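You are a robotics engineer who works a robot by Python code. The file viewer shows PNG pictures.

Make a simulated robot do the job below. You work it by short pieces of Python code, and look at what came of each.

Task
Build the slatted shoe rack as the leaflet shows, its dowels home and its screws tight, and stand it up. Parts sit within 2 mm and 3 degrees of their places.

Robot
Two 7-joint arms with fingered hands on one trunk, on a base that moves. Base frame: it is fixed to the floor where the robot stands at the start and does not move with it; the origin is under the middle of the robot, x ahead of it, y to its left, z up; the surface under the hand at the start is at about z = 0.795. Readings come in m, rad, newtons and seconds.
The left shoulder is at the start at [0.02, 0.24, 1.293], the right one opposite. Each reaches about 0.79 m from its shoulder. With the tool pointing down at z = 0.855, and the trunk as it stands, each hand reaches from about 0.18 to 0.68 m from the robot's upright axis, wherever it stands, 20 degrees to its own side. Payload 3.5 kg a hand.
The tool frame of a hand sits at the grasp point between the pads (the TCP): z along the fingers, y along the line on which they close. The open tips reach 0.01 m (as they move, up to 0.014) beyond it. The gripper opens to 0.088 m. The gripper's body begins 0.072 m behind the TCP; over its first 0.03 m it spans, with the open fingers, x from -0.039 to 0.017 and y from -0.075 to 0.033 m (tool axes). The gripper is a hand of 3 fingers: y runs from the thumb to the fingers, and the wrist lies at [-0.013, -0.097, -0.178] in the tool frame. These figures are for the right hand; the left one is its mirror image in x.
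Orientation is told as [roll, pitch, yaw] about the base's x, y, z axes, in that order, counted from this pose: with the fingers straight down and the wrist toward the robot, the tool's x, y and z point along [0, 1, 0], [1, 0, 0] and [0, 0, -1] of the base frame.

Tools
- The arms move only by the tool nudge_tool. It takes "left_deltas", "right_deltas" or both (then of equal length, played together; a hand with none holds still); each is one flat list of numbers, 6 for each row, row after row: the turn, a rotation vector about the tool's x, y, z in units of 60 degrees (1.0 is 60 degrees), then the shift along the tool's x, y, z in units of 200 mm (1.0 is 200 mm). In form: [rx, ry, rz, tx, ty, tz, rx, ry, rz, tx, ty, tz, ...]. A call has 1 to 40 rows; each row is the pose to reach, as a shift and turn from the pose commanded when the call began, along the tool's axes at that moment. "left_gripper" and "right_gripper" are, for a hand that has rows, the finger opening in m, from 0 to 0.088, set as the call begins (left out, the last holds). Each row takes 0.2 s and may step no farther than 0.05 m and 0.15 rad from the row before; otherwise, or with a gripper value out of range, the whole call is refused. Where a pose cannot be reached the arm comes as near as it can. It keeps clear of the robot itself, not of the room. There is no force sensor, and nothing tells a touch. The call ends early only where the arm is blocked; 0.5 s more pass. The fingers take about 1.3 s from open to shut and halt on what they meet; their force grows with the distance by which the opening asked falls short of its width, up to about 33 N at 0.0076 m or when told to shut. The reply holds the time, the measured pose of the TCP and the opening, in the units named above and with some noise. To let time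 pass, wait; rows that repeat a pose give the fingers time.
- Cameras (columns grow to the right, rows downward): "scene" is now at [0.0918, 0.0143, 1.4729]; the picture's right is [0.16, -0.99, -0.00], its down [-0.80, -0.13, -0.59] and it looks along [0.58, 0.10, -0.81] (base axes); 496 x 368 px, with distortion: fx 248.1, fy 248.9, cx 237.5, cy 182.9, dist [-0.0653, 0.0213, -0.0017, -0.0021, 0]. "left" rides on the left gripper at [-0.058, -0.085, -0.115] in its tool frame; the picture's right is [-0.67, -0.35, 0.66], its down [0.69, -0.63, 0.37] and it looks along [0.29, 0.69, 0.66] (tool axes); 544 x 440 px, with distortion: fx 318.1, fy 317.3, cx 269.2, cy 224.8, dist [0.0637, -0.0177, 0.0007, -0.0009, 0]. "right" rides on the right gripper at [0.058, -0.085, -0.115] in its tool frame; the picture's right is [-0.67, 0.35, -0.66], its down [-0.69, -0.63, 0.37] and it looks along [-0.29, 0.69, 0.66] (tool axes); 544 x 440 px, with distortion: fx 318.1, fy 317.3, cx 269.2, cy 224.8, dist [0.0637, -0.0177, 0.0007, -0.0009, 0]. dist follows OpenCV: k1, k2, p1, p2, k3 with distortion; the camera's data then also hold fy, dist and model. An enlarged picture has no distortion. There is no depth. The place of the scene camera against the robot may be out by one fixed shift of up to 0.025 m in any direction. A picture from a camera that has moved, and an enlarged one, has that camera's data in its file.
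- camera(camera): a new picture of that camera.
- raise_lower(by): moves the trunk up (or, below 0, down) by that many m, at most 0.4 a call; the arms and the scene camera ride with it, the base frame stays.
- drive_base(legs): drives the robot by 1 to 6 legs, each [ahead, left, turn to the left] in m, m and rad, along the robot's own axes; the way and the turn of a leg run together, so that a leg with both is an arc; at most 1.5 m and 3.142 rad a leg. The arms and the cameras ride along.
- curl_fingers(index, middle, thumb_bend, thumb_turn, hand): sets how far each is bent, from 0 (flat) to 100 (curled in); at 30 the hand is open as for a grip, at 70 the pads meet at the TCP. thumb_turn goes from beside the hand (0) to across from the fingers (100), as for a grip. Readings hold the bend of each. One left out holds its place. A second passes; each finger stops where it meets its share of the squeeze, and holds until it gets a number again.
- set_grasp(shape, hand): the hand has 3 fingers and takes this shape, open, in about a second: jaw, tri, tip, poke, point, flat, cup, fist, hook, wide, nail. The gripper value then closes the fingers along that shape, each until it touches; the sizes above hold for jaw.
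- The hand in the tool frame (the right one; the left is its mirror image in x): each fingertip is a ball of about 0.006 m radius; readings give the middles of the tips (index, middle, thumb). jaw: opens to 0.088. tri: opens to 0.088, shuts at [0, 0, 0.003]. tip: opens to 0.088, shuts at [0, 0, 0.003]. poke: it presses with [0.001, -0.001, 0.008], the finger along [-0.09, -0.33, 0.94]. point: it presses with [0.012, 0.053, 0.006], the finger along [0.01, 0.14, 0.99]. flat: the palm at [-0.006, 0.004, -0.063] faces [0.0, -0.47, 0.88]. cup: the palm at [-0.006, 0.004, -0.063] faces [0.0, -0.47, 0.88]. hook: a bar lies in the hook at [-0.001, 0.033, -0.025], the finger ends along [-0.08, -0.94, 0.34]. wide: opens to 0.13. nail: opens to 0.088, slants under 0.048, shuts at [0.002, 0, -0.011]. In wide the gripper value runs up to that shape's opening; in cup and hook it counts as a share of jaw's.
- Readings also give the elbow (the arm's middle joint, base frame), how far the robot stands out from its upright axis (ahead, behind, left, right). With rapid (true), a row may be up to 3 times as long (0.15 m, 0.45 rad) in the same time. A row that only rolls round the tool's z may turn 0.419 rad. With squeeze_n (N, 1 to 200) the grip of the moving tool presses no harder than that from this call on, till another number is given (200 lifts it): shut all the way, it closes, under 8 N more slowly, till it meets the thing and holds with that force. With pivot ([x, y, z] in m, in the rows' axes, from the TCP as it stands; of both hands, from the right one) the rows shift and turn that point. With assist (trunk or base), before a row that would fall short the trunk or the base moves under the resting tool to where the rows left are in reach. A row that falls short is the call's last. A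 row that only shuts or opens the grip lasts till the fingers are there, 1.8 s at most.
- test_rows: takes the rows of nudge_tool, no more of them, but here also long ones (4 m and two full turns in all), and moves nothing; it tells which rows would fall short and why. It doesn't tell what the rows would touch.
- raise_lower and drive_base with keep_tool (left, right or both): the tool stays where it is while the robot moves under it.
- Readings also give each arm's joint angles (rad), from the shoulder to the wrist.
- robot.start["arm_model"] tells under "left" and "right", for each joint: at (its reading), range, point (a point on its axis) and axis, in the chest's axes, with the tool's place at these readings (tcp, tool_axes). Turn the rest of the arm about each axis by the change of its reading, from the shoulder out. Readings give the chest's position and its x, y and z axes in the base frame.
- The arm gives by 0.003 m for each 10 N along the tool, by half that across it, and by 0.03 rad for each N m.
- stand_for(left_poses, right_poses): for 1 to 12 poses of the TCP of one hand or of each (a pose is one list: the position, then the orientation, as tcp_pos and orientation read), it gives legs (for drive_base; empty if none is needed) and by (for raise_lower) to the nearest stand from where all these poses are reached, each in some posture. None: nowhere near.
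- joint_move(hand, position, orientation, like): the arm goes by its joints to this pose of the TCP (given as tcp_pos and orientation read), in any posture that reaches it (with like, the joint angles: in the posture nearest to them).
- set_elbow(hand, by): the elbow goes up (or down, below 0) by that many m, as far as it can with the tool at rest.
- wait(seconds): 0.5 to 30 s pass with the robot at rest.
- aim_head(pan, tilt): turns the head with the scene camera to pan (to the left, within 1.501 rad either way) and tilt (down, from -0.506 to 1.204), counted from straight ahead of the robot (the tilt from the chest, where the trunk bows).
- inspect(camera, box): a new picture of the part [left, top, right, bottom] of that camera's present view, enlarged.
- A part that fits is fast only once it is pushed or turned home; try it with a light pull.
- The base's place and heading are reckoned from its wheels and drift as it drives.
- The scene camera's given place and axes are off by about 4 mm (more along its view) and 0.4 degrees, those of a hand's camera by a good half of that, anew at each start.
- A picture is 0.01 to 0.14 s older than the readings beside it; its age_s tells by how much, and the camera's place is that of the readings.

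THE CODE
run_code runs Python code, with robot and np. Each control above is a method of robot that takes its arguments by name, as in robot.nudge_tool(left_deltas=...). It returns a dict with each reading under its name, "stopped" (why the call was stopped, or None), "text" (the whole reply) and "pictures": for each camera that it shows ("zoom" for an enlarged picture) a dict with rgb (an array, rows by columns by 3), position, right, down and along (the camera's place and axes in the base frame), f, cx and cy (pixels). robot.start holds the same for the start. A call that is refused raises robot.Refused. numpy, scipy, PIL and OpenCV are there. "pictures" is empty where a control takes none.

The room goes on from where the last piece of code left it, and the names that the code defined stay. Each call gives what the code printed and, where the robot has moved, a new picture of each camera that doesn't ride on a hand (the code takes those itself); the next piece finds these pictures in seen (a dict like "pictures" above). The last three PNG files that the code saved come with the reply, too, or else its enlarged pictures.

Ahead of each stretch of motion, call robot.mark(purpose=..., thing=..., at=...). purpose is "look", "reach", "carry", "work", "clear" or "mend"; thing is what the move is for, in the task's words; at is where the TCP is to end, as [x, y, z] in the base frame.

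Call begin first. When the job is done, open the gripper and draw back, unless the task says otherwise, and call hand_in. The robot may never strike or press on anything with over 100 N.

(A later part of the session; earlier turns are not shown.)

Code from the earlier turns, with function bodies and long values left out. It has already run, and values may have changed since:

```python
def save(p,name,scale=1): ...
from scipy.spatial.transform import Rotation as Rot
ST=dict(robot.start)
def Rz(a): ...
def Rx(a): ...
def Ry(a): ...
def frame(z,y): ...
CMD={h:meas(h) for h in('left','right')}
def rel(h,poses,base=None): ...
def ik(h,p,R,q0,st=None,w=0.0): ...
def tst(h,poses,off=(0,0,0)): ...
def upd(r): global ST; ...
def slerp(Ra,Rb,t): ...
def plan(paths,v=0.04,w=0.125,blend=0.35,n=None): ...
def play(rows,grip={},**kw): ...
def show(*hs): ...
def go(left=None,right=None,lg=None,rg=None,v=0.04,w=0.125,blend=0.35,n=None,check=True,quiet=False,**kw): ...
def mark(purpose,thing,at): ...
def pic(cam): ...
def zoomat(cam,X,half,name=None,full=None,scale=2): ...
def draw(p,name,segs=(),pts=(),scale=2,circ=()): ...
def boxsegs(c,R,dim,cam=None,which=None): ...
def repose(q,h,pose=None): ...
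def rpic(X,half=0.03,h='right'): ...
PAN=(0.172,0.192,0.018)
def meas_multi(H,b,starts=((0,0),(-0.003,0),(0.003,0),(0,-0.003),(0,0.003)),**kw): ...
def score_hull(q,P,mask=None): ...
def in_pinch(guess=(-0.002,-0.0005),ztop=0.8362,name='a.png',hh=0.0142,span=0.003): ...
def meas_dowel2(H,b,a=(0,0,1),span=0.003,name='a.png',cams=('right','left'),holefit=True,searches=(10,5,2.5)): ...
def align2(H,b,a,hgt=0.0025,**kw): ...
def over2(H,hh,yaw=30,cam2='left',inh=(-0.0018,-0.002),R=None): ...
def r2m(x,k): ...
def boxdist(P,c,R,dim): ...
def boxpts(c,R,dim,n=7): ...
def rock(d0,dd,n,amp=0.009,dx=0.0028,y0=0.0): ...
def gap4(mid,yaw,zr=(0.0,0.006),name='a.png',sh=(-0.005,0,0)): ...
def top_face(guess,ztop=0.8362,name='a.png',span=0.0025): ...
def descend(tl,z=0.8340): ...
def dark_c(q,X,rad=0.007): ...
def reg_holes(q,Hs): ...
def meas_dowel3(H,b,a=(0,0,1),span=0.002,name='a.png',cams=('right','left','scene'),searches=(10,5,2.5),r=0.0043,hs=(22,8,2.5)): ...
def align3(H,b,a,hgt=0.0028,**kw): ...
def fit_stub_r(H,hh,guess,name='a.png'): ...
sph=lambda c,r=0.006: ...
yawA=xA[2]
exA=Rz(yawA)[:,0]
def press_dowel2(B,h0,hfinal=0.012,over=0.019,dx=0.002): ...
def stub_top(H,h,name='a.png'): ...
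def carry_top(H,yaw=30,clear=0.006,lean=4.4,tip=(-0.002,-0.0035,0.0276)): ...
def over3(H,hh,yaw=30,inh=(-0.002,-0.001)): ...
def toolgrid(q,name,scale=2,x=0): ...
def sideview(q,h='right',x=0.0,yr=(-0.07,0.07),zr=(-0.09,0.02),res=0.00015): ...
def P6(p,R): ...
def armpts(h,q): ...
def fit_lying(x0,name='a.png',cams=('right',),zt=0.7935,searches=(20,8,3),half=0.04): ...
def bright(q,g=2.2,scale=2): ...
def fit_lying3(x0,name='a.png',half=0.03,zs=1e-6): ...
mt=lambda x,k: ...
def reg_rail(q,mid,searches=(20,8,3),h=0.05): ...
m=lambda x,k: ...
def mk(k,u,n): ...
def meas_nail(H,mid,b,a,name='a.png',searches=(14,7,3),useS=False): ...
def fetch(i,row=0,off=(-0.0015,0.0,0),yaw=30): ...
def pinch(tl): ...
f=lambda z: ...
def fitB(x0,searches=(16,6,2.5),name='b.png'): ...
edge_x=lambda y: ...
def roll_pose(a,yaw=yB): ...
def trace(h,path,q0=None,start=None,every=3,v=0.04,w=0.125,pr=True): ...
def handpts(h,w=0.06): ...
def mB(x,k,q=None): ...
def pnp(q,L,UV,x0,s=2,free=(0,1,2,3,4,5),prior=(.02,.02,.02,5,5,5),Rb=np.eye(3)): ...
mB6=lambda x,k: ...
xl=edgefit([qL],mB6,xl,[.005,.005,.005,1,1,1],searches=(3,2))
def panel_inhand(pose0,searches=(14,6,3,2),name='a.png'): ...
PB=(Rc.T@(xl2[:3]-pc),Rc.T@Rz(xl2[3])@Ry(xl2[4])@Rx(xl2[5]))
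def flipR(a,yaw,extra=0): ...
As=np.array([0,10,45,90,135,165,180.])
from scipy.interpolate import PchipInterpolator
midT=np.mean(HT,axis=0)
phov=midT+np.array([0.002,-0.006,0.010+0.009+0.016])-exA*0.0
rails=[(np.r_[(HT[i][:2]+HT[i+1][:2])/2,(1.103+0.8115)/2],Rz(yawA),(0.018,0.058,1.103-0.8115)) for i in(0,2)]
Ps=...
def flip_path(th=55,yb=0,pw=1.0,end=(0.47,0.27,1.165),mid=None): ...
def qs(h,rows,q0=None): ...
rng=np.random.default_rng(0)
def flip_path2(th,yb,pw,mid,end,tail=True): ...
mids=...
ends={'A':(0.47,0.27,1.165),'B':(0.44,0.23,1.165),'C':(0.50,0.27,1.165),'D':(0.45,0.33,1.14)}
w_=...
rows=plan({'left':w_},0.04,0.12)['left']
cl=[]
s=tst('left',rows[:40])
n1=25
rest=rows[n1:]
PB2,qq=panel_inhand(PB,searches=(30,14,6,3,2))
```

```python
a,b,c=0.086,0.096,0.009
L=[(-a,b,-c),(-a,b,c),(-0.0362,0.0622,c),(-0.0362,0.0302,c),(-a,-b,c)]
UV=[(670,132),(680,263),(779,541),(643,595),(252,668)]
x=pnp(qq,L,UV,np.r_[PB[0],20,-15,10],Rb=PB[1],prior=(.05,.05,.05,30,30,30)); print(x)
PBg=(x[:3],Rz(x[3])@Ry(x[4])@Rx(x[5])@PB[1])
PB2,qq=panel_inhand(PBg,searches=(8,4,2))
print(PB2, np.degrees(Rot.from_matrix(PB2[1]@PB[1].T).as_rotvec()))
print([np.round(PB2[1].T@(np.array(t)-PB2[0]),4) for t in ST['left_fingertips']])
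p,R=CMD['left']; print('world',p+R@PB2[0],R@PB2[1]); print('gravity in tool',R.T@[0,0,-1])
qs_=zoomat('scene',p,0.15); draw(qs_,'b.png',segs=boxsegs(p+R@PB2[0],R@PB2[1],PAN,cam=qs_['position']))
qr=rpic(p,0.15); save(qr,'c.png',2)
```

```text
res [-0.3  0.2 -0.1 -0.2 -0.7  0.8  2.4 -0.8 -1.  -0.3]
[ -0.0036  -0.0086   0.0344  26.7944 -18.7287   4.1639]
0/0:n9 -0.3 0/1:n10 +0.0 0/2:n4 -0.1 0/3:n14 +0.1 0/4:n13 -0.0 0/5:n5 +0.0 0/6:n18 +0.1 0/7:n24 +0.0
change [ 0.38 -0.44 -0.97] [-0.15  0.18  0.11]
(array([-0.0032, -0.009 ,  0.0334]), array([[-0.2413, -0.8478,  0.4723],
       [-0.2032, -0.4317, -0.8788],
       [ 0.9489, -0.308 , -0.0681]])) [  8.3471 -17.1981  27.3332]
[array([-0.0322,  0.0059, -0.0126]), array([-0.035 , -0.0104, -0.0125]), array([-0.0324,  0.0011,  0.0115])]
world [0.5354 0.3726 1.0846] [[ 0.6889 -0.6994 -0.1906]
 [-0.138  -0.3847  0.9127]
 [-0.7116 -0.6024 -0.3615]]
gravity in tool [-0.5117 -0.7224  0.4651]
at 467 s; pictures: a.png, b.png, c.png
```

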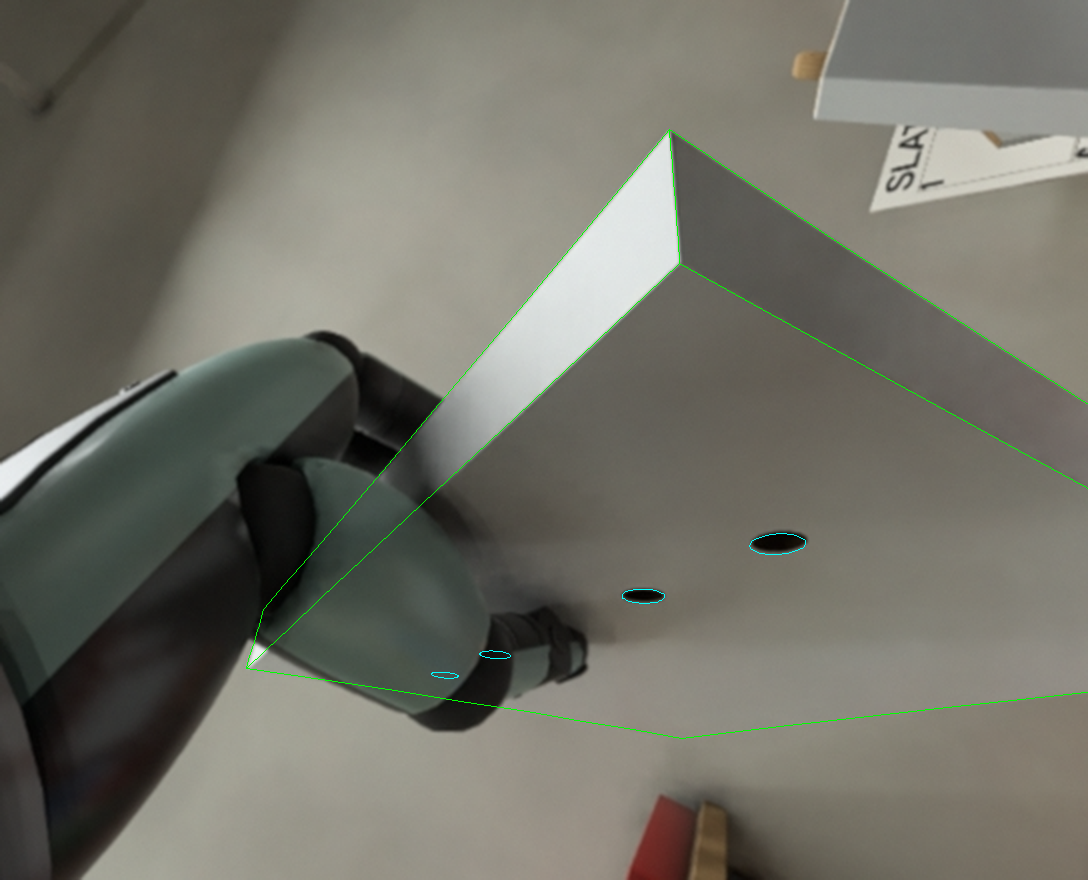

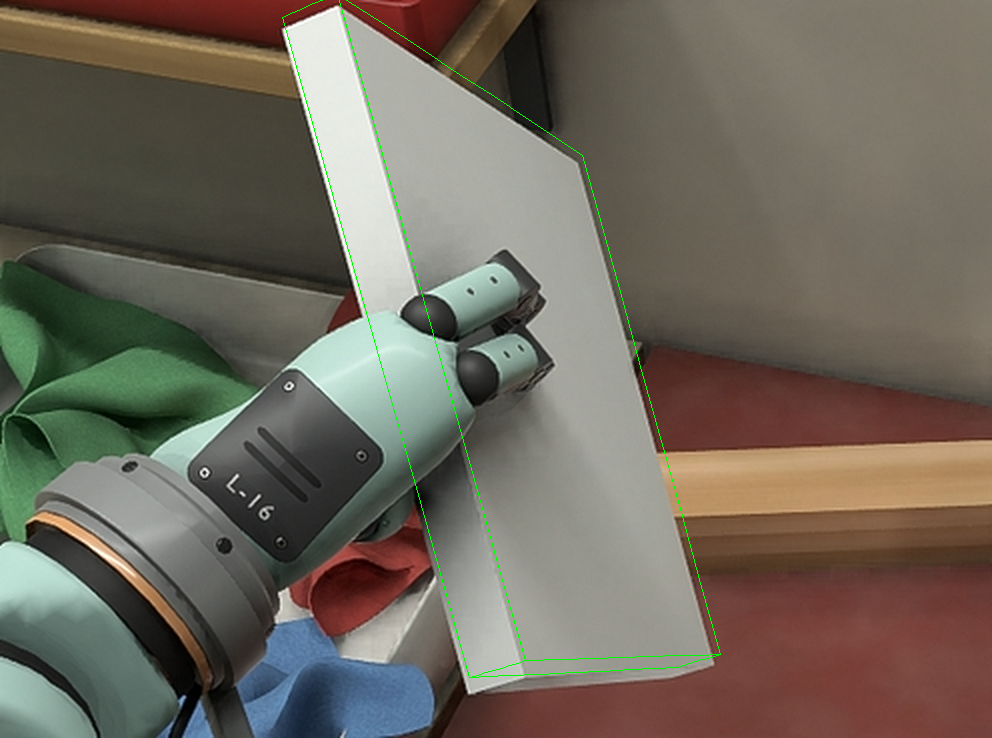

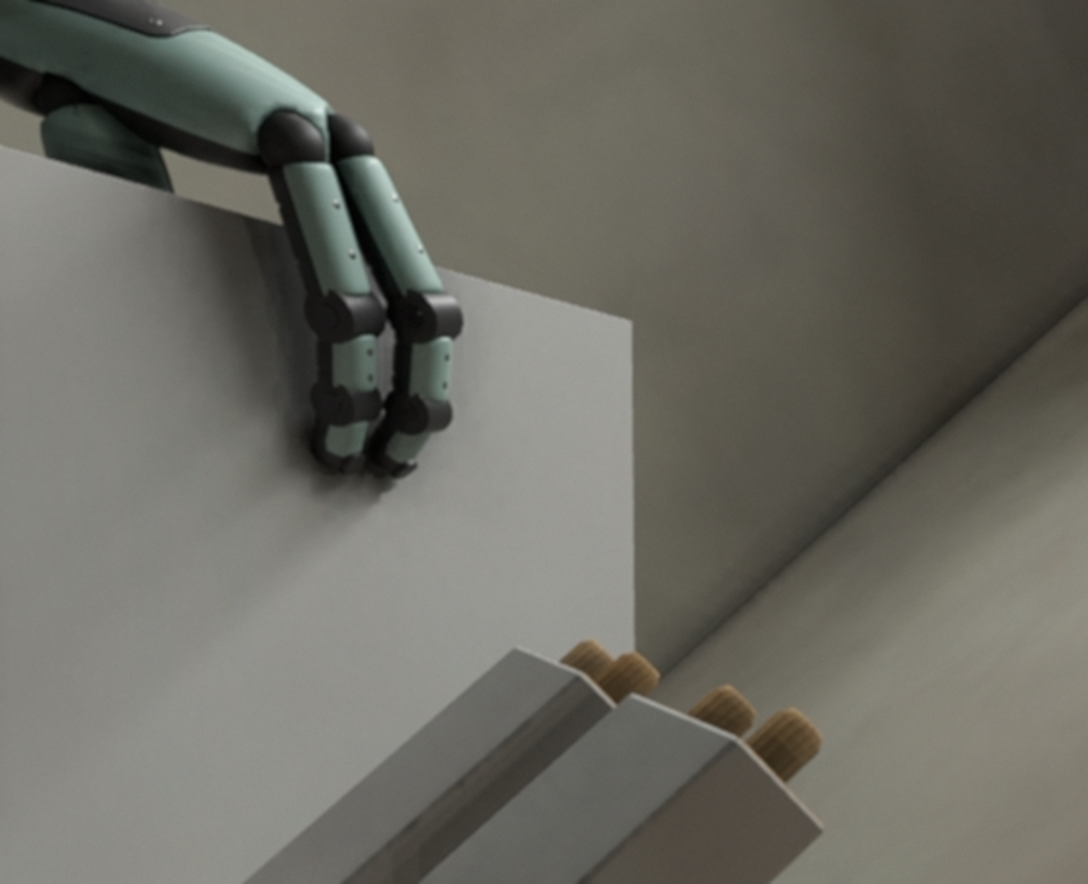

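```python
def clear_panel(rows,PBs):
    out=[]
    for p,R in rows:
        out.append(min(int(1000*min(boxdist(boxpts(p+R@B[0],R@B[1],PAN,15),*r).min() for r in rails)) for B in PBs))
    return out
pc,Rc=CMD['left']
for end in [(0.52,0.35,1.16),(0.52,0.33,1.17),(0.50,0.33,1.17),(0.54,0.35,1.16)]:
  for aend,yy in [(180,yawA),(190,yawA),(190,yawA-10)]:
    Re=Rz(yy)@Ry(-8)@Rx(-aend)@frame([1,0,0],[0,0,-1])
    rows=plan({'left':[(np.array(end),Re)]},0.04,0.11)['left']; Q=qs('left',rows)
    print(end,aend,round(yy),len(rows),min(clear_panel(rows,[PB,PB2])),Q[-1].round(2),np.abs(np.diff(Q,axis=0)).max().round(2),tst('left',rows)[:120])
```

```text
(0.52, 0.35, 1.16) 180 -6 10 57 [ 0.26  0.5  -0.52  1.74  0.79  0.96 -0.98] 0.39 every row is in reach
(0.52, 0.35, 1.16) 190 -6 11 52 [ 0.24  0.42 -0.49  1.73  0.82  0.98 -0.92] 0.37 every row is in reach
(0.52, 0.35, 1.16) 190 -16 11 36 [ 0.28  0.56 -0.56  1.73  0.83  0.98 -0.72] 0.45 every row is in reach
(0.52, 0.33, 1.17) 180 -6 10 42 [ 0.27  0.45 -0.52  1.76  0.8   0.91 -1.03] 0.35 every row is in reach
(0.52, 0.33, 1.17) 190 -6 11 39 [ 0.25  0.36 -0.49  1.75  0.82  0.94 -0.96] 0.35 every row is in reach
(0.52, 0.33, 1.17) 190 -16 11 25 [ 0.28  0.5  -0.54  1.75  0.84  0.93 -0.76] 0.35 every row is in reach
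(0.5, 0.33, 1.17) 180 -6 10 35 [ 0.21  0.45 -0.52  1.83  0.8   0.9  -1.05] 0.35 every row is in reach
(0.5, 0.33, 1.17) 190 -6 11 33 [ 0.19  0.36 -0.49  1.82  0.81  0.92 -0.98] 0.34 every row is in reach
(0.5, 0.33, 1.17) 190 -16 11 16 [ 0.22  0.5  -0.54  1.82  0.83  0.91 -0.78] 0.35 every row is in reach
(0.54, 0.35, 1.16) 180 -6 10 64 [ 0.31  0.49 -0.53  1.66  0.79  0.97 -0.96] 0.41 every row is in reach
(0.54, 0.35, 1.16) 190 -6 11 59 [ 0.3   0.42 -0.5   1.66  0.82  1.   -0.9 ] 0.36 every row is in reach
(0.54, 0.35, 1.16) 190 -16 11 45 [ 0.34  0.55 -0.57  1.65  0.83  1.   -0.69] 0.46 every row is in reach
at 467 s; pictures: scene
```

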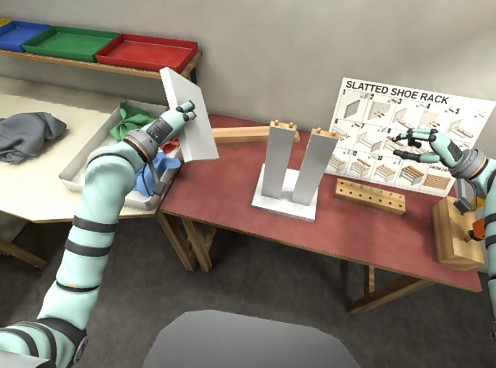

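```python
RPW=Rz(yawA)@Rx(180)
Rlev=RPW@PB2[1].T; Rnom=RPW@PB[1].T
print(np.degrees(Rot.from_matrix(Rlev@Rnom.T).as_rotvec()))
Re=slerp(Rnom,Rlev,0.65); end=np.array([0.53,0.335,1.165])
rows=plan({'left':[(end,Re)]},0.04,0.10)['left']; Q=qs('left',rows)
s=tst('left',rows); print(len(rows),clear_panel(rows,[PB,PB2]),Q[-1].round(2),s)
assert s.startswith('every') and min(clear_panel(rows,[PB,PB2]))>30
play({'left':rows}); show('left'); print(ST['left_joint angles'],ST['left_fingertips'],ST['left_elbow'])
PB3,qq=panel_inhand(PB2,searches=(30,14,6,3,2))
```

```text
[-28.1042  -5.2023  17.1943]
13 [90, 85, 78, 73, 68, 66, 62, 57, 53, 53, 54, 55, 56] [ 0.2   0.05 -0.32  1.72  0.77  0.86 -1.07] every row is in reach
left pos [0.5282 0.3358 1.1651] err mm [-1.8  0.8  0.1] rot err deg [ 0.17 -0.06 -0.03] w 0.0061 t 470.9
[0.209, 0.084, -0.354, 1.738, 0.822, 0.897, -1.119] [[-0.0031, 0.0067, 0.002], [0.0084, -0.003, -0.0031], [-0.0213, -0.0073, -0.0006]] [0.1009, 0.4193, 1.0053]
0/0:n18 +0.1 0/3:n19 -0.1 0/4:n17 +0.0 0/6:n24 -0.2 0/7:n14 -0.0
change [ 8.4  54.31 32.8 ] [  2.97   7.69 -16.1 ]
at 471 s; pictures: scene, a.png
```

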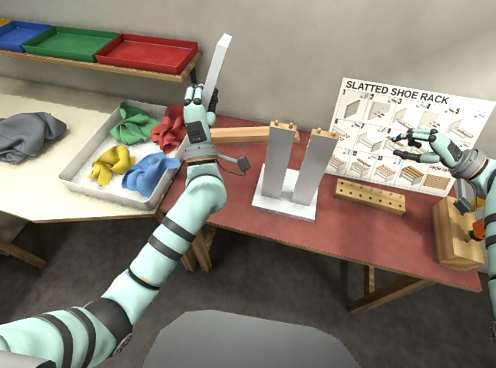

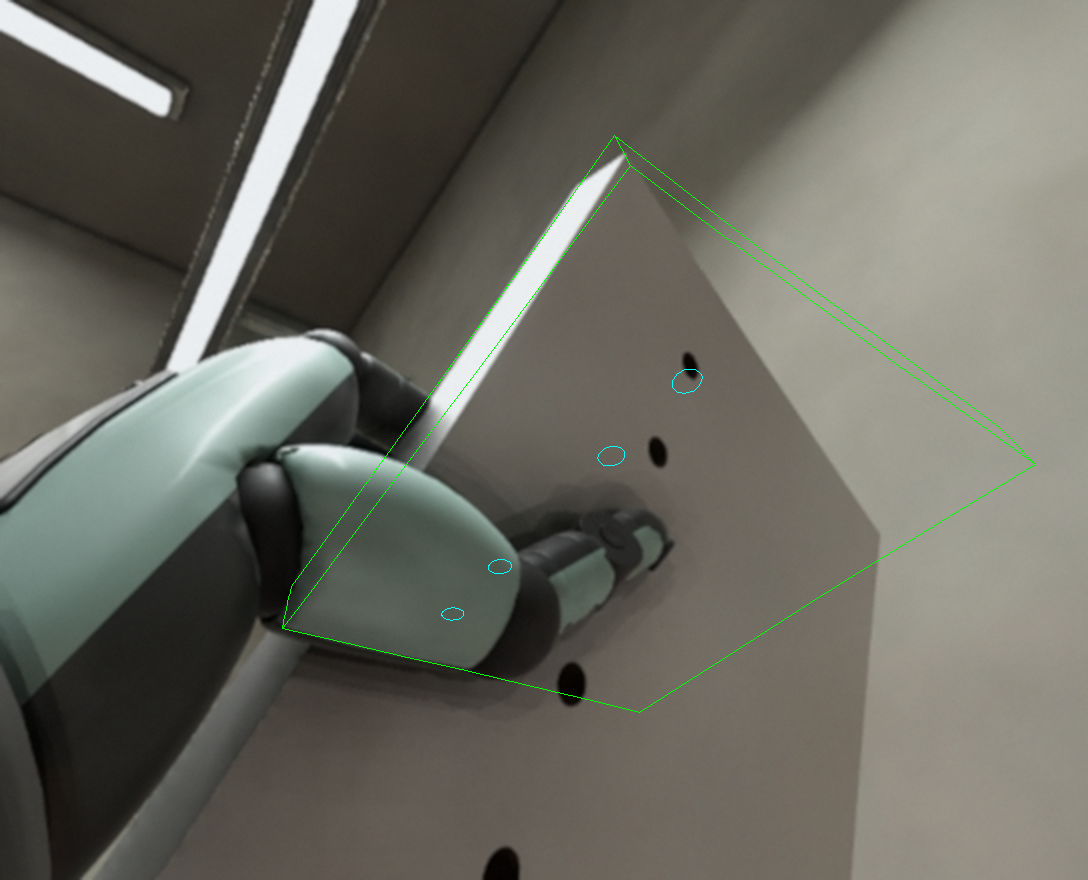

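```python
L=[(-a,b,c),(-0.0362,0.0622,c),(-0.0362,0.0302,c),(-0.0362,-0.0302,c),(-0.0362,-0.0622,c),(a,b,c),(-a,b,-c)]
UV=[(625,155),(690,364),(657,452),(571,684),(501,868),(879,533),(575,188)]
x=pnp(qq,L,UV,np.r_[PB[0],-50,0,0],Rb=PB[1],prior=(.05,.05,.05,30,30,30)); print(x)
PBg=(x[:3],Rz(x[3])@Ry(x[4])@Rx(x[5])@PB[1])
PB3,qq=panel_inhand(PBg,searches=(6,3,2))
print(PB3, np.degrees(Rot.from_matrix(PB3[1]@PB[1].T).as_rotvec()))
print([np.round(PB3[1].T@(np.array(t)-PB3[0]),4) for t in ST['left_fingertips']],ST['left_bend'])
p,R=CMD['left']; print('world',p+R@PB3[0],R@PB3[1]); print('gravity in tool',R.T@[0,0,-1])
qs_=zoomat('scene',p,0.15); draw(qs_,'b.png',segs=boxsegs(p+R@PB3[0],R@PB3[1],PAN,cam=qs_['position']))
qr=rpic(p,0.15); save(qr,'c.png',2)
```

```text
res [-0.7 -1.1 -1.3  3.5 -0.7  0.8 -0.3 -2.2  1.   0.7  0.9  0.1  1.1 -1.5]
[  0.0002  -0.0115   0.0333 -50.2239  19.9026   5.5613]
0/1:n23 +0.0 0/2:n21 -0.0 0/3:n19 -0.2 0/4:n15 +0.0 0/6:n24 -0.0
change [-0.12 -1.55 -1.18] [-0.26  0.34 -0.  ]
(array([ 0.    , -0.0131,  0.0321]), array([[ 0.1535, -0.5984, -0.7863],
       [-0.3255,  0.7208, -0.612 ],
       [ 0.933 ,  0.3499, -0.0841]])) [ 13.4893  16.4023 -50.7141]
[array([-0.035 ,  0.0056, -0.0071]), array([-0.0348, -0.0101, -0.0098]), array([-0.0356,  0.0055,  0.016 ])] [70.0, 74.0, 66.0, 88.0]
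world [0.563  0.334  1.1546] [[ 0.9453  0.3253  0.0253]
 [ 0.1331 -0.3136 -0.9402]
 [-0.2979  0.8921 -0.3398]]
gravity in tool [ 0.3124 -0.9479 -0.0627]
at 471 s; pictures: a.png, b.png, c.png
```

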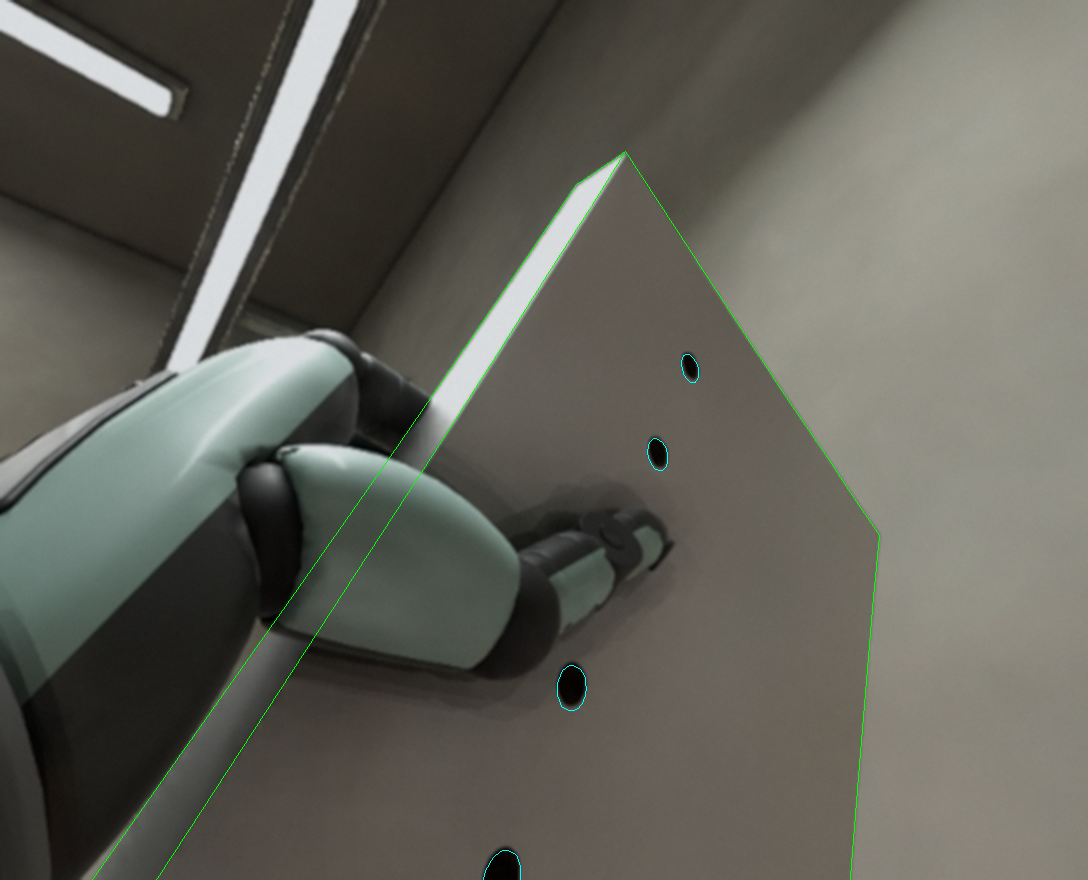

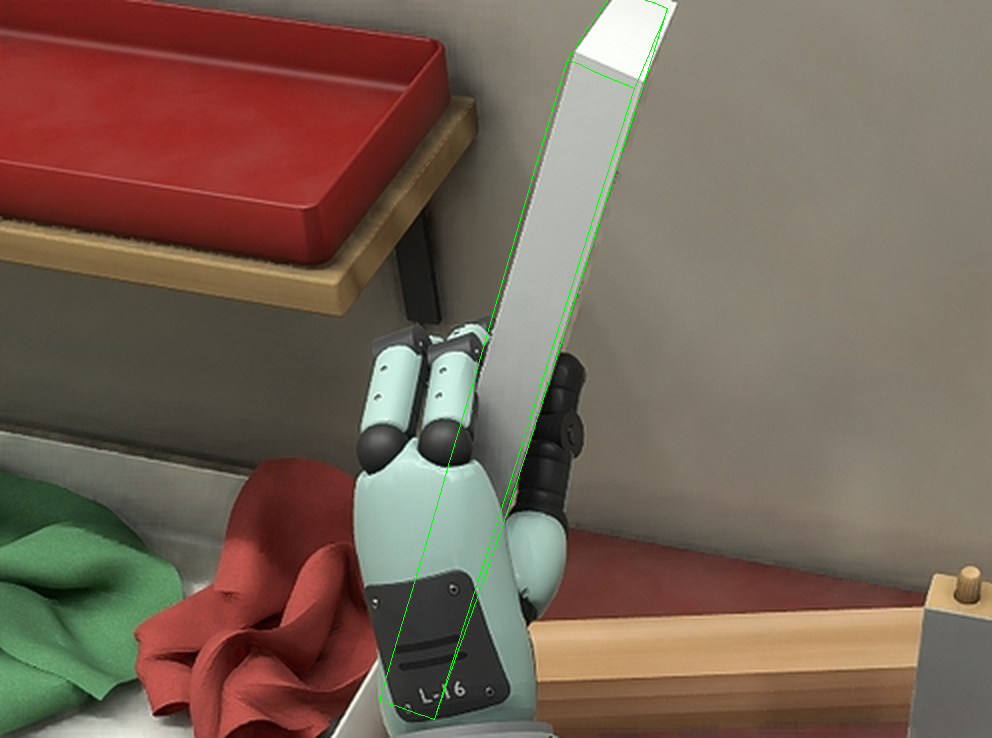

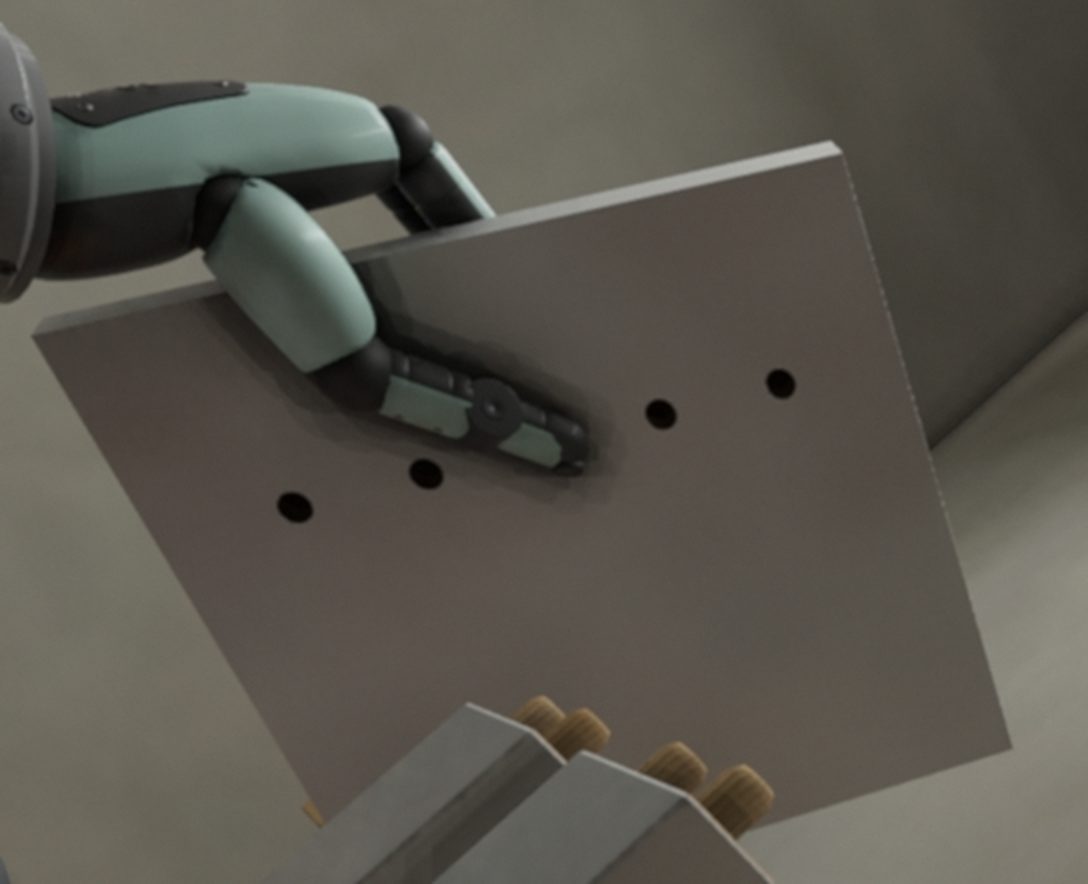

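```python
def right_rel(yaw=35,x=0.018,depth=0.045):
    z=np.array([np.sin(np.radians(yaw)),-np.cos(np.radians(yaw)),0]); return np.array([x,0.096+depth*z[1],0]),frame(z,[0,0,-1])
def hand_from(W,rel_): return W[0]+W[1]@rel_[0],W[1]@rel_[1]
def inv(B): return -B[1].T@B[0],B[1].T
p,R=CMD['left']; W3=(p+R@PB3[0],R@PB3[1])
Wlev=(midT+exA*0.0362+[0,0,0.0103+0.009+0.02],RPW)
for yaw in (25,30,35,40):
    rr=right_rel(yaw); g=hand_from(W3,rr); pre=(g[0]-g[1][:,2]*0.075,g[1]); fin=hand_from(Wlev,rr)
    pc,Rc=CMD['right']
    path=[(np.array([0.52,-0.06,1.2]),slerp(Rc,g[1],0.4)),(pre[0]+[-0.01,-0.1,0.02],slerp(Rc,g[1],0.85)),pre,g]
    print(yaw,g[0],tst('right',path),tst('right',path+[fin]))
q,rows=trace('right',path+[fin])
```

```text
25 [0.598  0.3191 1.1985] right hand would fall short: row 3, 4 (row 3: the arm is stretched; short by 0.005 m and 0.0 rad; no clear posture reaches the last pose from here; it does with the base 0.1 m ahead and 0.0 to the left; it does with the tool turned by [0.384, -0.349, -0.087] rad about the base axes; with assist the robot looks for a place from which the rows are in reach) right hand would fall short: row 3, 4 (row 3: the arm is stretched; short by 0.005 m and 0.0 rad; another posture of the arm reaches the last pose; with assist the robot looks for a place from which the rows are in reach)
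30 [0.5986 0.3186 1.2001] every row is in reach every row is in reach
35 [0.5993 0.3179 1.202 ] every row is in reach every row is in reach
40 [0.6001 0.3171 1.2041] every row is in reach every row is in reach
0 [ 0.535 -0.087  1.084] [ 0.45  0.53  0.15  1.25  2.45 -1.49 -0.98] elbow [ 0.18 -0.22  1.07] 
3 [ 0.524 -0.055  1.186] [ 0.57  0.71  0.04  1.54  2.31 -1.41 -0.7 ] elbow [ 0.2  -0.25  1.12] 
6 [0.539 0.05  1.239] [ 0.84  0.67 -0.19  1.6   2.06 -1.33 -0.49] elbow [ 0.26 -0.22  1.16] 
9 [0.558 0.163 1.279] [ 1.16  0.52 -0.4   1.44  1.88 -1.33 -0.36] elbow [ 0.32 -0.15  1.22] 
12 [0.573 0.281 1.269] [ 1.4   0.25 -0.54  1.09  1.73 -1.28 -0.43] elbow [ 0.34 -0.05  1.27] 
15 [0.597 0.28  1.194] [ 1.19  0.2  -0.5   1.09  1.64 -1.03 -0.69] elbow [ 0.32 -0.05  1.2 ] 
18 [0.59  0.202 1.173] [ 0.81  0.25 -0.31  1.38  1.73 -0.81 -0.96] elbow [ 0.26 -0.1   1.11] 
21 [0.583 0.124 1.152] [ 0.54  0.12 -0.03  1.41  2.12 -0.86 -1.42] elbow [ 0.2  -0.09  1.05] 
24 [0.578 0.059 1.134] [ 0.46 -0.01  0.2   1.31  2.47 -1.06 -1.65] elbow [ 0.17 -0.06  1.03] 
25 [0.577 0.052 1.132] [ 0.45 -0.02  0.23  1.29  2.51 -1.09 -1.66] elbow [ 0.17 -0.06  1.03] 
max joint step 0.18
at 471 s; pictures: scene
```

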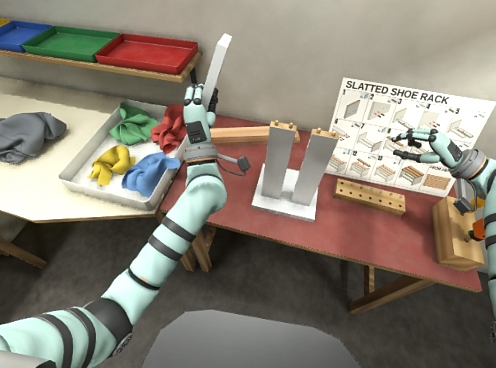

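```python
RR=right_rel(35); g=hand_from(W3,RR); pre=(g[0]-g[1][:,2]*0.08,g[1])
pc,Rc=CMD['right']
path=[(np.array([0.52,-0.06,1.2]),slerp(Rc,g[1],0.35)),(pre[0]+[-0.01,-0.1,0.025],slerp(Rc,g[1],0.85)),pre]
rows=plan({'right':path})['right']; HPr=handpts('right',0.06)
cl=[(int(1000*boxdist(p+HPr@R.T,*W3,PAN).min())-6,int(1000*min(boxdist(p+HPr@R.T,*r).min() for r in rails))-6) for p,R in rows]; print(cl)
assert min(min(c) for c in cl)>15
mark('mend','second side panel',g[0])
upd(robot.set_grasp(shape='jaw',hand='right'))
go(right=path,rg=0.06)
PB3b,qq=panel_inhand(PB3,searches=(6,3,2),name='b.png')
qR=repose(pic('right'),'right'); draw(qR,'a.png',segs=boxsegs(*W3,PAN,cam=qR['position']));
```

```text
[(373, 102), (358, 99), (337, 107), (314, 121), (282, 120), (244, 109), (208, 109), (172, 122), (139, 138), (109, 154), (82, 166), (55, 166), (35, 163), (28, 164), (29, 166)]
right pos [0.5782 0.2905 1.2762] err mm [ 1.  -0.7  2.1] rot err deg [-0.04 -0.08 -0.19] w 0.0587 t 476.3
0/2:n10 +0.1 0/3:n5 -0.1 0/4:n8 -0.0 0/6:n15 +0.3
change [ 2.25 -0.66  1.38] [ 1.32 -1.29  2.1 ]
at 476 s; pictures: scene, b.png, a.png
```

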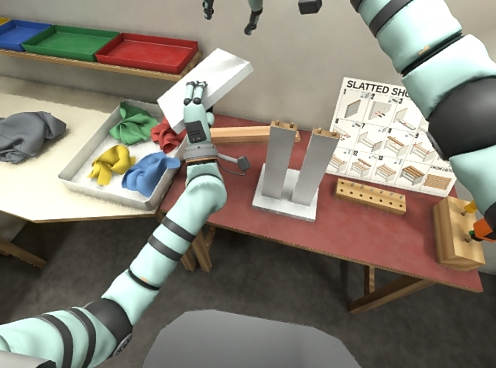

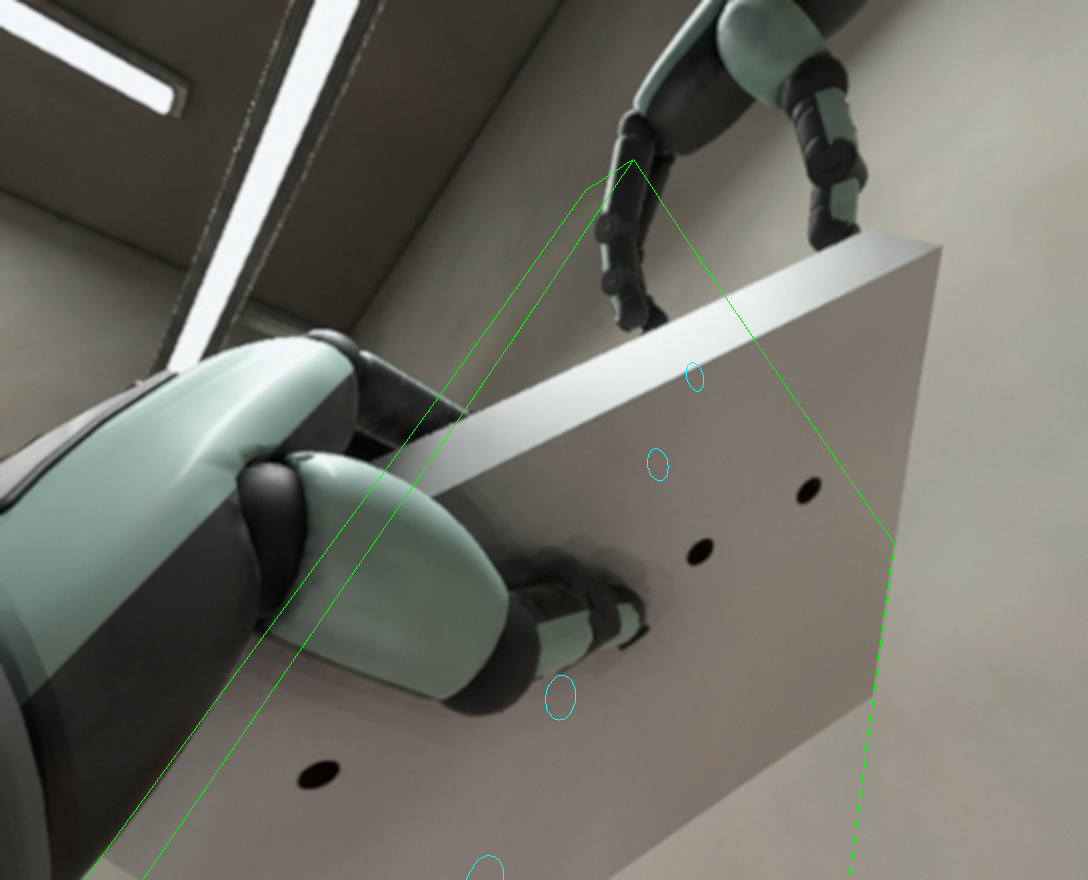

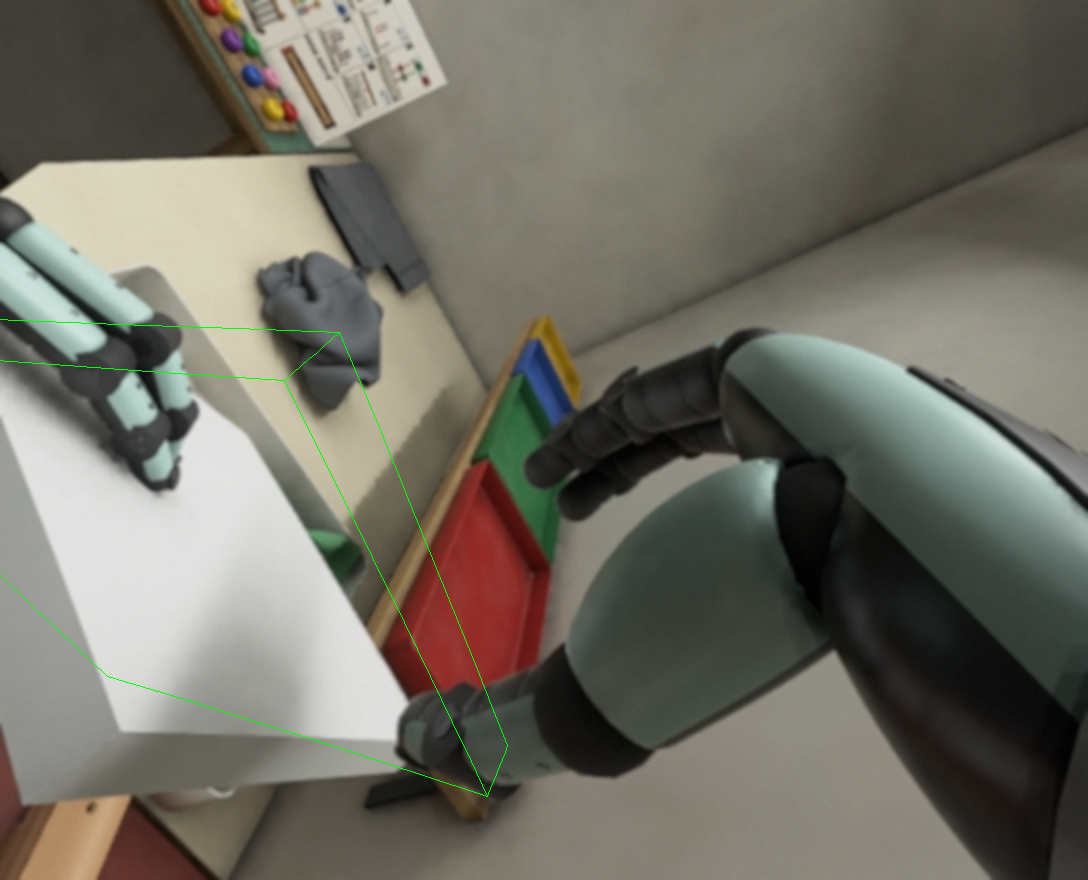

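```python
print(ST['left_fingertips'],ST['left_bend'],ST['left_grip_width'])
L=[(-a,b,c),(-a,b,-c),(-0.0362,0.0622,c),(-0.0362,0.0302,c),(-0.0362,-0.0622,c),(a,b,c)]
UV=[(942,246),(868,230),(808,490),(700,551),(318,774),(873,695)]
x=pnp(qq,L,UV,np.r_[PB[0],0,0,0],Rb=PB[1],prior=(.05,.05,.05,30,30,30)); print(x)
PBg=(x[:3],Rz(x[3])@Ry(x[4])@Rx(x[5])@PB[1])
PB4,qq=panel_inhand(PBg,searches=(6,3,2))
print(PB4, np.degrees(Rot.from_matrix(PB4[1]@PB[1].T).as_rotvec()))
print([np.round(PB4[1].T@(np.array(t)-PB4[0]),4) for t in ST['left_fingertips']])
p,R=CMD['left']; W4=(p+R@PB4[0],R@PB4[1]); print('world',W4); print('gravity in tool',R.T@[0,0,-1],'in panel',W4[1].T@[0,0,-1])
qR=repose(pic('right'),'right'); draw(qR,'b.png',segs=boxsegs(*W4,PAN,cam=qR['position']));
```

```text
[[-0.0055, 0.0079, 0.0028], [0.0081, 0.0072, 0.0024], [-0.0058, -0.0149, 0.0019]] [69.0, 70.0, 61.0, 99.0] 0.0078
res [-0.  -1.5  0.6 -1.8 -1.7  1.7 -0.6  1.2  1.9 -0.3 -1.1  1.6]
[ 0.0236 -0.0077  0.0304 -9.2846 34.126   3.4682]
0/1:n24 +0.0 0/2:n18 +0.1 0/3:n17 -0.1 0/4:n14 +0.0 0/6:n17 +0.0
change [ 0.45  0.07 -0.07] [-0.03 -0.4   0.45]
(array([ 0.0241, -0.0076,  0.0303]), array([[ 0.5462, -0.8167, -0.1862],
       [-0.1469,  0.1255, -0.9812],
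       [ 0.8247,  0.5633, -0.0514]])) [ 5.9948 33.3914 -9.583 ]
[array([-0.0411,  0.0106, -0.0083]), array([-0.0339, -0.0008, -0.0101]), array([-0.0387,  0.0075,  0.0141])]
world (array([0.5591, 0.3583, 1.1521]), array([[ 0.7945,  0.6053,  0.0488],
       [ 0.5497, -0.6827, -0.4815],
       [-0.2581,  0.4094, -0.8751]]))
gravity in tool [ 0.3124 -0.9479 -0.0627] in panel [ 0.2581 -0.4094  0.8751]
at 476 s; pictures: a.png, b.png
```

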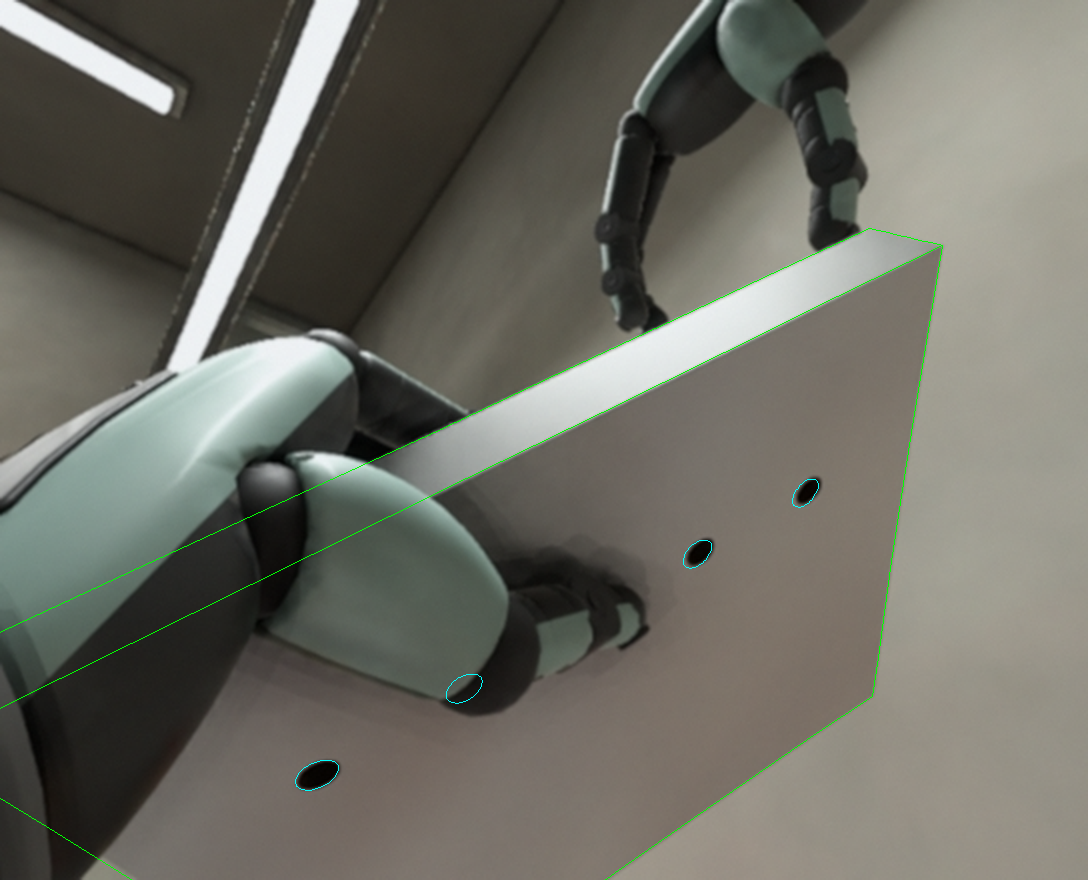

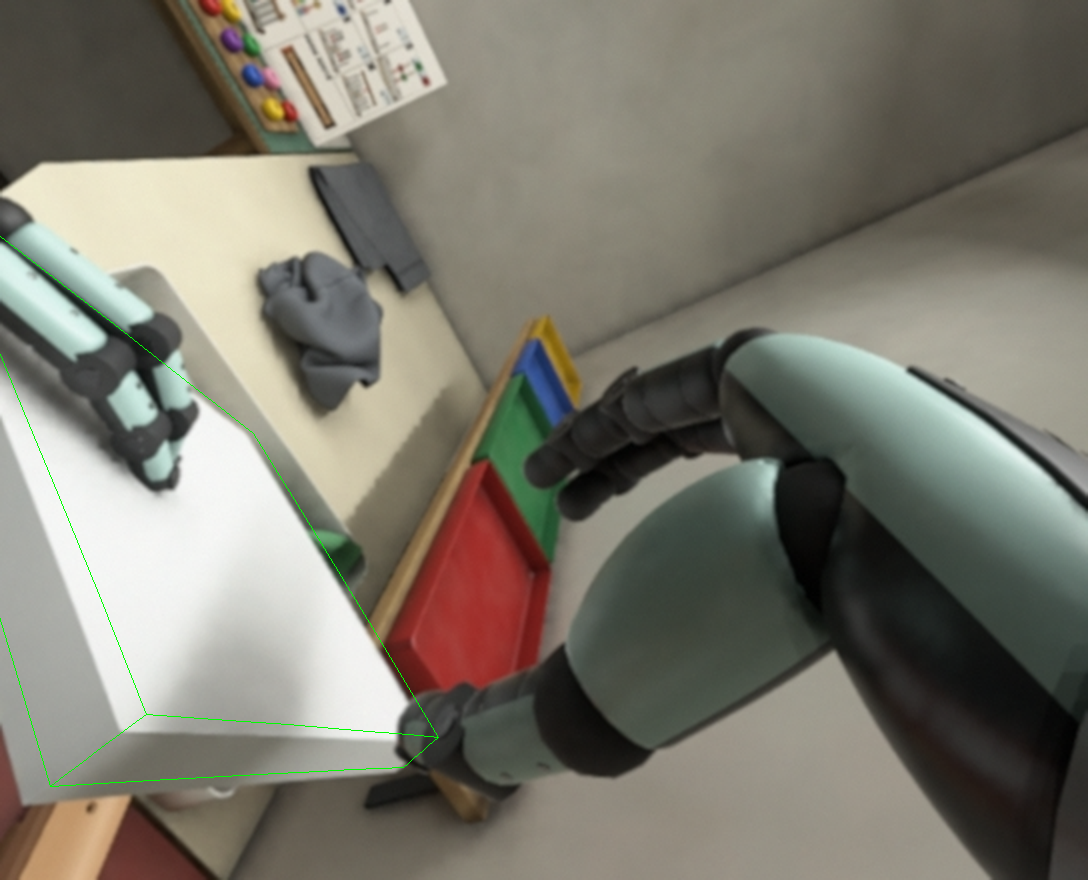

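```python
PB4e=(PB4[0],Rz(3)@PB4[1])
Wh=(midT+exA*0.0362+[0,0.005,0.0103+0.009+0.06],RPW)
Lh=hand_from(Wh,inv(PB4e)); print(Lh)
pl,Rl=CMD['left']; pc,Rc=CMD['right']
g=hand_from(Wh,RR); pre=(g[0]-g[1][:,2]*0.085,g[1])
pathL=[(pl+[0,-0.03,0.012],slerp(Rl,Lh[1],0.75)),(np.array([Lh[0][0],0.24,Lh[0][2]+0.004]),Lh[1]),Lh]
pathR=[(np.array([0.55,0.14,1.30]),slerp(Rc,pre[1],0.2)),(np.array([0.53,-0.01,1.24]),slerp(Rc,pre[1],0.65)),pre]
rows=plan({'left':pathL,'right':pathR},v=0.04,w=0.11)
HPl=handpts('left',0.018)
for (p,R),(p2,R2) in zip(rows['left'],rows['right']):
    W=(p+R@PB4[0],R@PB4[1]); P=boxpts(*W,PAN,15)
    print(np.round(p,3),np.round(p2,3),'panel-rail',int(1000*min(boxdist(P,*r).min() for r in rails)),'Lhand-rail',int(1000*min(boxdist(p+HPl@R.T,*r).min() for r in rails))-6,'Rhand-panel',int(1000*boxdist(p2+HPr@R2.T,*W,PAN).min())-6,'Rhand-rail',int(1000*min(boxdist(p2+HPr@R2.T,*r).min() for r in rails))-6)
print(robot.test_rows(left_deltas=rel('left',rows['left']),right_deltas=rel('right',rows['right']))['text'][:300])
print(qs('left',rows['left'])[[0,4,8,-1]].round(2))
Lf=hand_from(Wlev,inv(PB4e)); print(tst('left',[Lh,Lf,(Lf[0]-[0,0,0.04],Lf[1])]))
```

```text
(array([0.5262, 0.1204, 1.1748]), array([[ 0.6349, -0.126 ,  0.7622],
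       [ 0.7608, -0.0699, -0.6452],
       [ 0.1346,  0.9896,  0.0514]]))
[0.53  0.334 1.166] [0.575 0.278 1.276] panel-rail 110 Lhand-rail 109 Rhand-panel 42 Rhand-rail 163
[0.53  0.331 1.167] [0.57  0.252 1.281] panel-rail 107 Lhand-rail 115 Rhand-panel 52 Rhand-rail 159
[0.53  0.327 1.168] [0.563 0.212 1.288] panel-rail 102 Lhand-rail 123 Rhand-panel 74 Rhand-rail 160
[0.53  0.322 1.17 ] [0.556 0.172 1.293] panel-rail 98 Lhand-rail 129 Rhand-panel 94 Rhand-rail 164
[0.53  0.318 1.172] [0.549 0.132 1.292] panel-rail 93 Lhand-rail 126 Rhand-panel 112 Rhand-rail 159
[0.53  0.314 1.173] [0.545 0.099 1.283] panel-rail 88 Lhand-rail 123 Rhand-panel 129 Rhand-rail 148
[0.53  0.309 1.175] [0.541 0.07  1.272] panel-rail 84 Lhand-rail 121 Rhand-panel 146 Rhand-rail 134
[0.53  0.3   1.177] [0.537 0.041 1.26 ] panel-rail 79 Lhand-rail 113 Rhand-panel 162 Rhand-rail 122
[0.528 0.279 1.178] [0.533 0.013 1.249] panel-rail 73 Lhand-rail 97 Rhand-panel 168 Rhand-rail 115
[0.527 0.25  1.178] [ 0.53  -0.004  1.235] panel-rail 70 Lhand-rail 76 Rhand-panel 154 Rhand-rail 107
[0.526 0.216 1.178] [ 0.527 -0.008  1.219] panel-rail 69 Lhand-rail 57 Rhand-panel 125 Rhand-rail 94
[0.526 0.182 1.177] [ 0.525 -0.007  1.202] panel-rail 66 Lhand-rail 51 Rhand-panel 91 Rhand-rail 77
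[0.526 0.15  1.176] [ 0.523 -0.006  1.187] panel-rail 65 Lhand-rail 49 Rhand-panel 59 Rhand-rail 63
[0.526 0.129 1.175] [ 0.522 -0.006  1.176] panel-rail 65 Lhand-rail 47 Rhand-panel 38 Rhand-rail 54
[0.526 0.12  1.175] [ 0.522 -0.005  1.172] panel-rail 62 Lhand-rail 46 Rhand-panel 29 Rhand-rail 50
every row is in reach
left fingertips at the last pose, as now bent (base frame): [[0.524, 0.114, 1.182], [0.531, 0.124, 1.183], [0.526, 0.116, 1.159]]
right fingertips at the last pose, as now bent (base frame): [[0.52, 0.0, 1.208], [0.531, -0.01, 1.209], [0.523, -0.004, 1.136]]
[[ 0.21  0.08 -0.35  1.74  0.82  0.89 -1.12]
 [ 0.25  0.33 -0.44  1.76  0.85  0.8  -0.9 ]
 [ 0.41  0.64 -0.63  1.72  0.75  0.81 -0.53]
 [ 0.64  0.35 -0.82  1.51  0.66  0.71 -0.55]]
every row is in reach
at 476 s; pictures: scene
```

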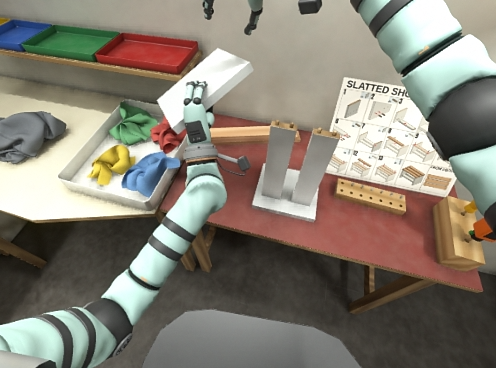

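```python
mark('carry','second side panel',Lh[0])
play(rows); show('left','right'); print(ST['left_fingertips'],ST['left_bend'])
PB5,qq=panel_inhand(PB4e,searches=(25,12,6,3,2))
p,R=CMD['left']; W5=(p+R@PB5[0],R@PB5[1]); print(W5, np.degrees(Rot.from_matrix(W5[1]@RPW.T).as_rotvec()))
qR=repose(pic('right'),'right'); draw(qR,'b.png',segs=boxsegs(*W5,PAN,cam=qR['position']));
```

```text
left pos [0.5254 0.1212 1.1758] err mm [-0.8  0.8  1. ] rot err deg [0.07 0.09 0.01] w 0.0069 t 480.6
right pos [ 0.5215 -0.0059  1.1718] err mm [-0.2 -0.7 -0.2] rot err deg [ 0.03  0.1  -0.04] w 0.0587 t 480.6
[[-0.0046, -0.0013, -0.0005], [0.0084, 0.0105, 0.0044], [0.0202, -0.01, -0.002]] [74.0, 66.0, 62.0, 100.0]
0/1:n5 -0.0 0/2:n10 -0.2 0/3:n6 +0.1 0/6:n13 +0.0
change [-13.02   3.94   9.41] [ -8.08  14.29 -13.03]
(array([0.5639, 0.1034, 1.1746]), array([[ 0.9936,  0.1129,  0.0099],
       [ 0.1109, -0.9505, -0.2901],
       [-0.0234,  0.2894, -0.9569]])) [-16.8625   1.2663  12.3877]
at 481 s; pictures: scene, a.png, b.png
```

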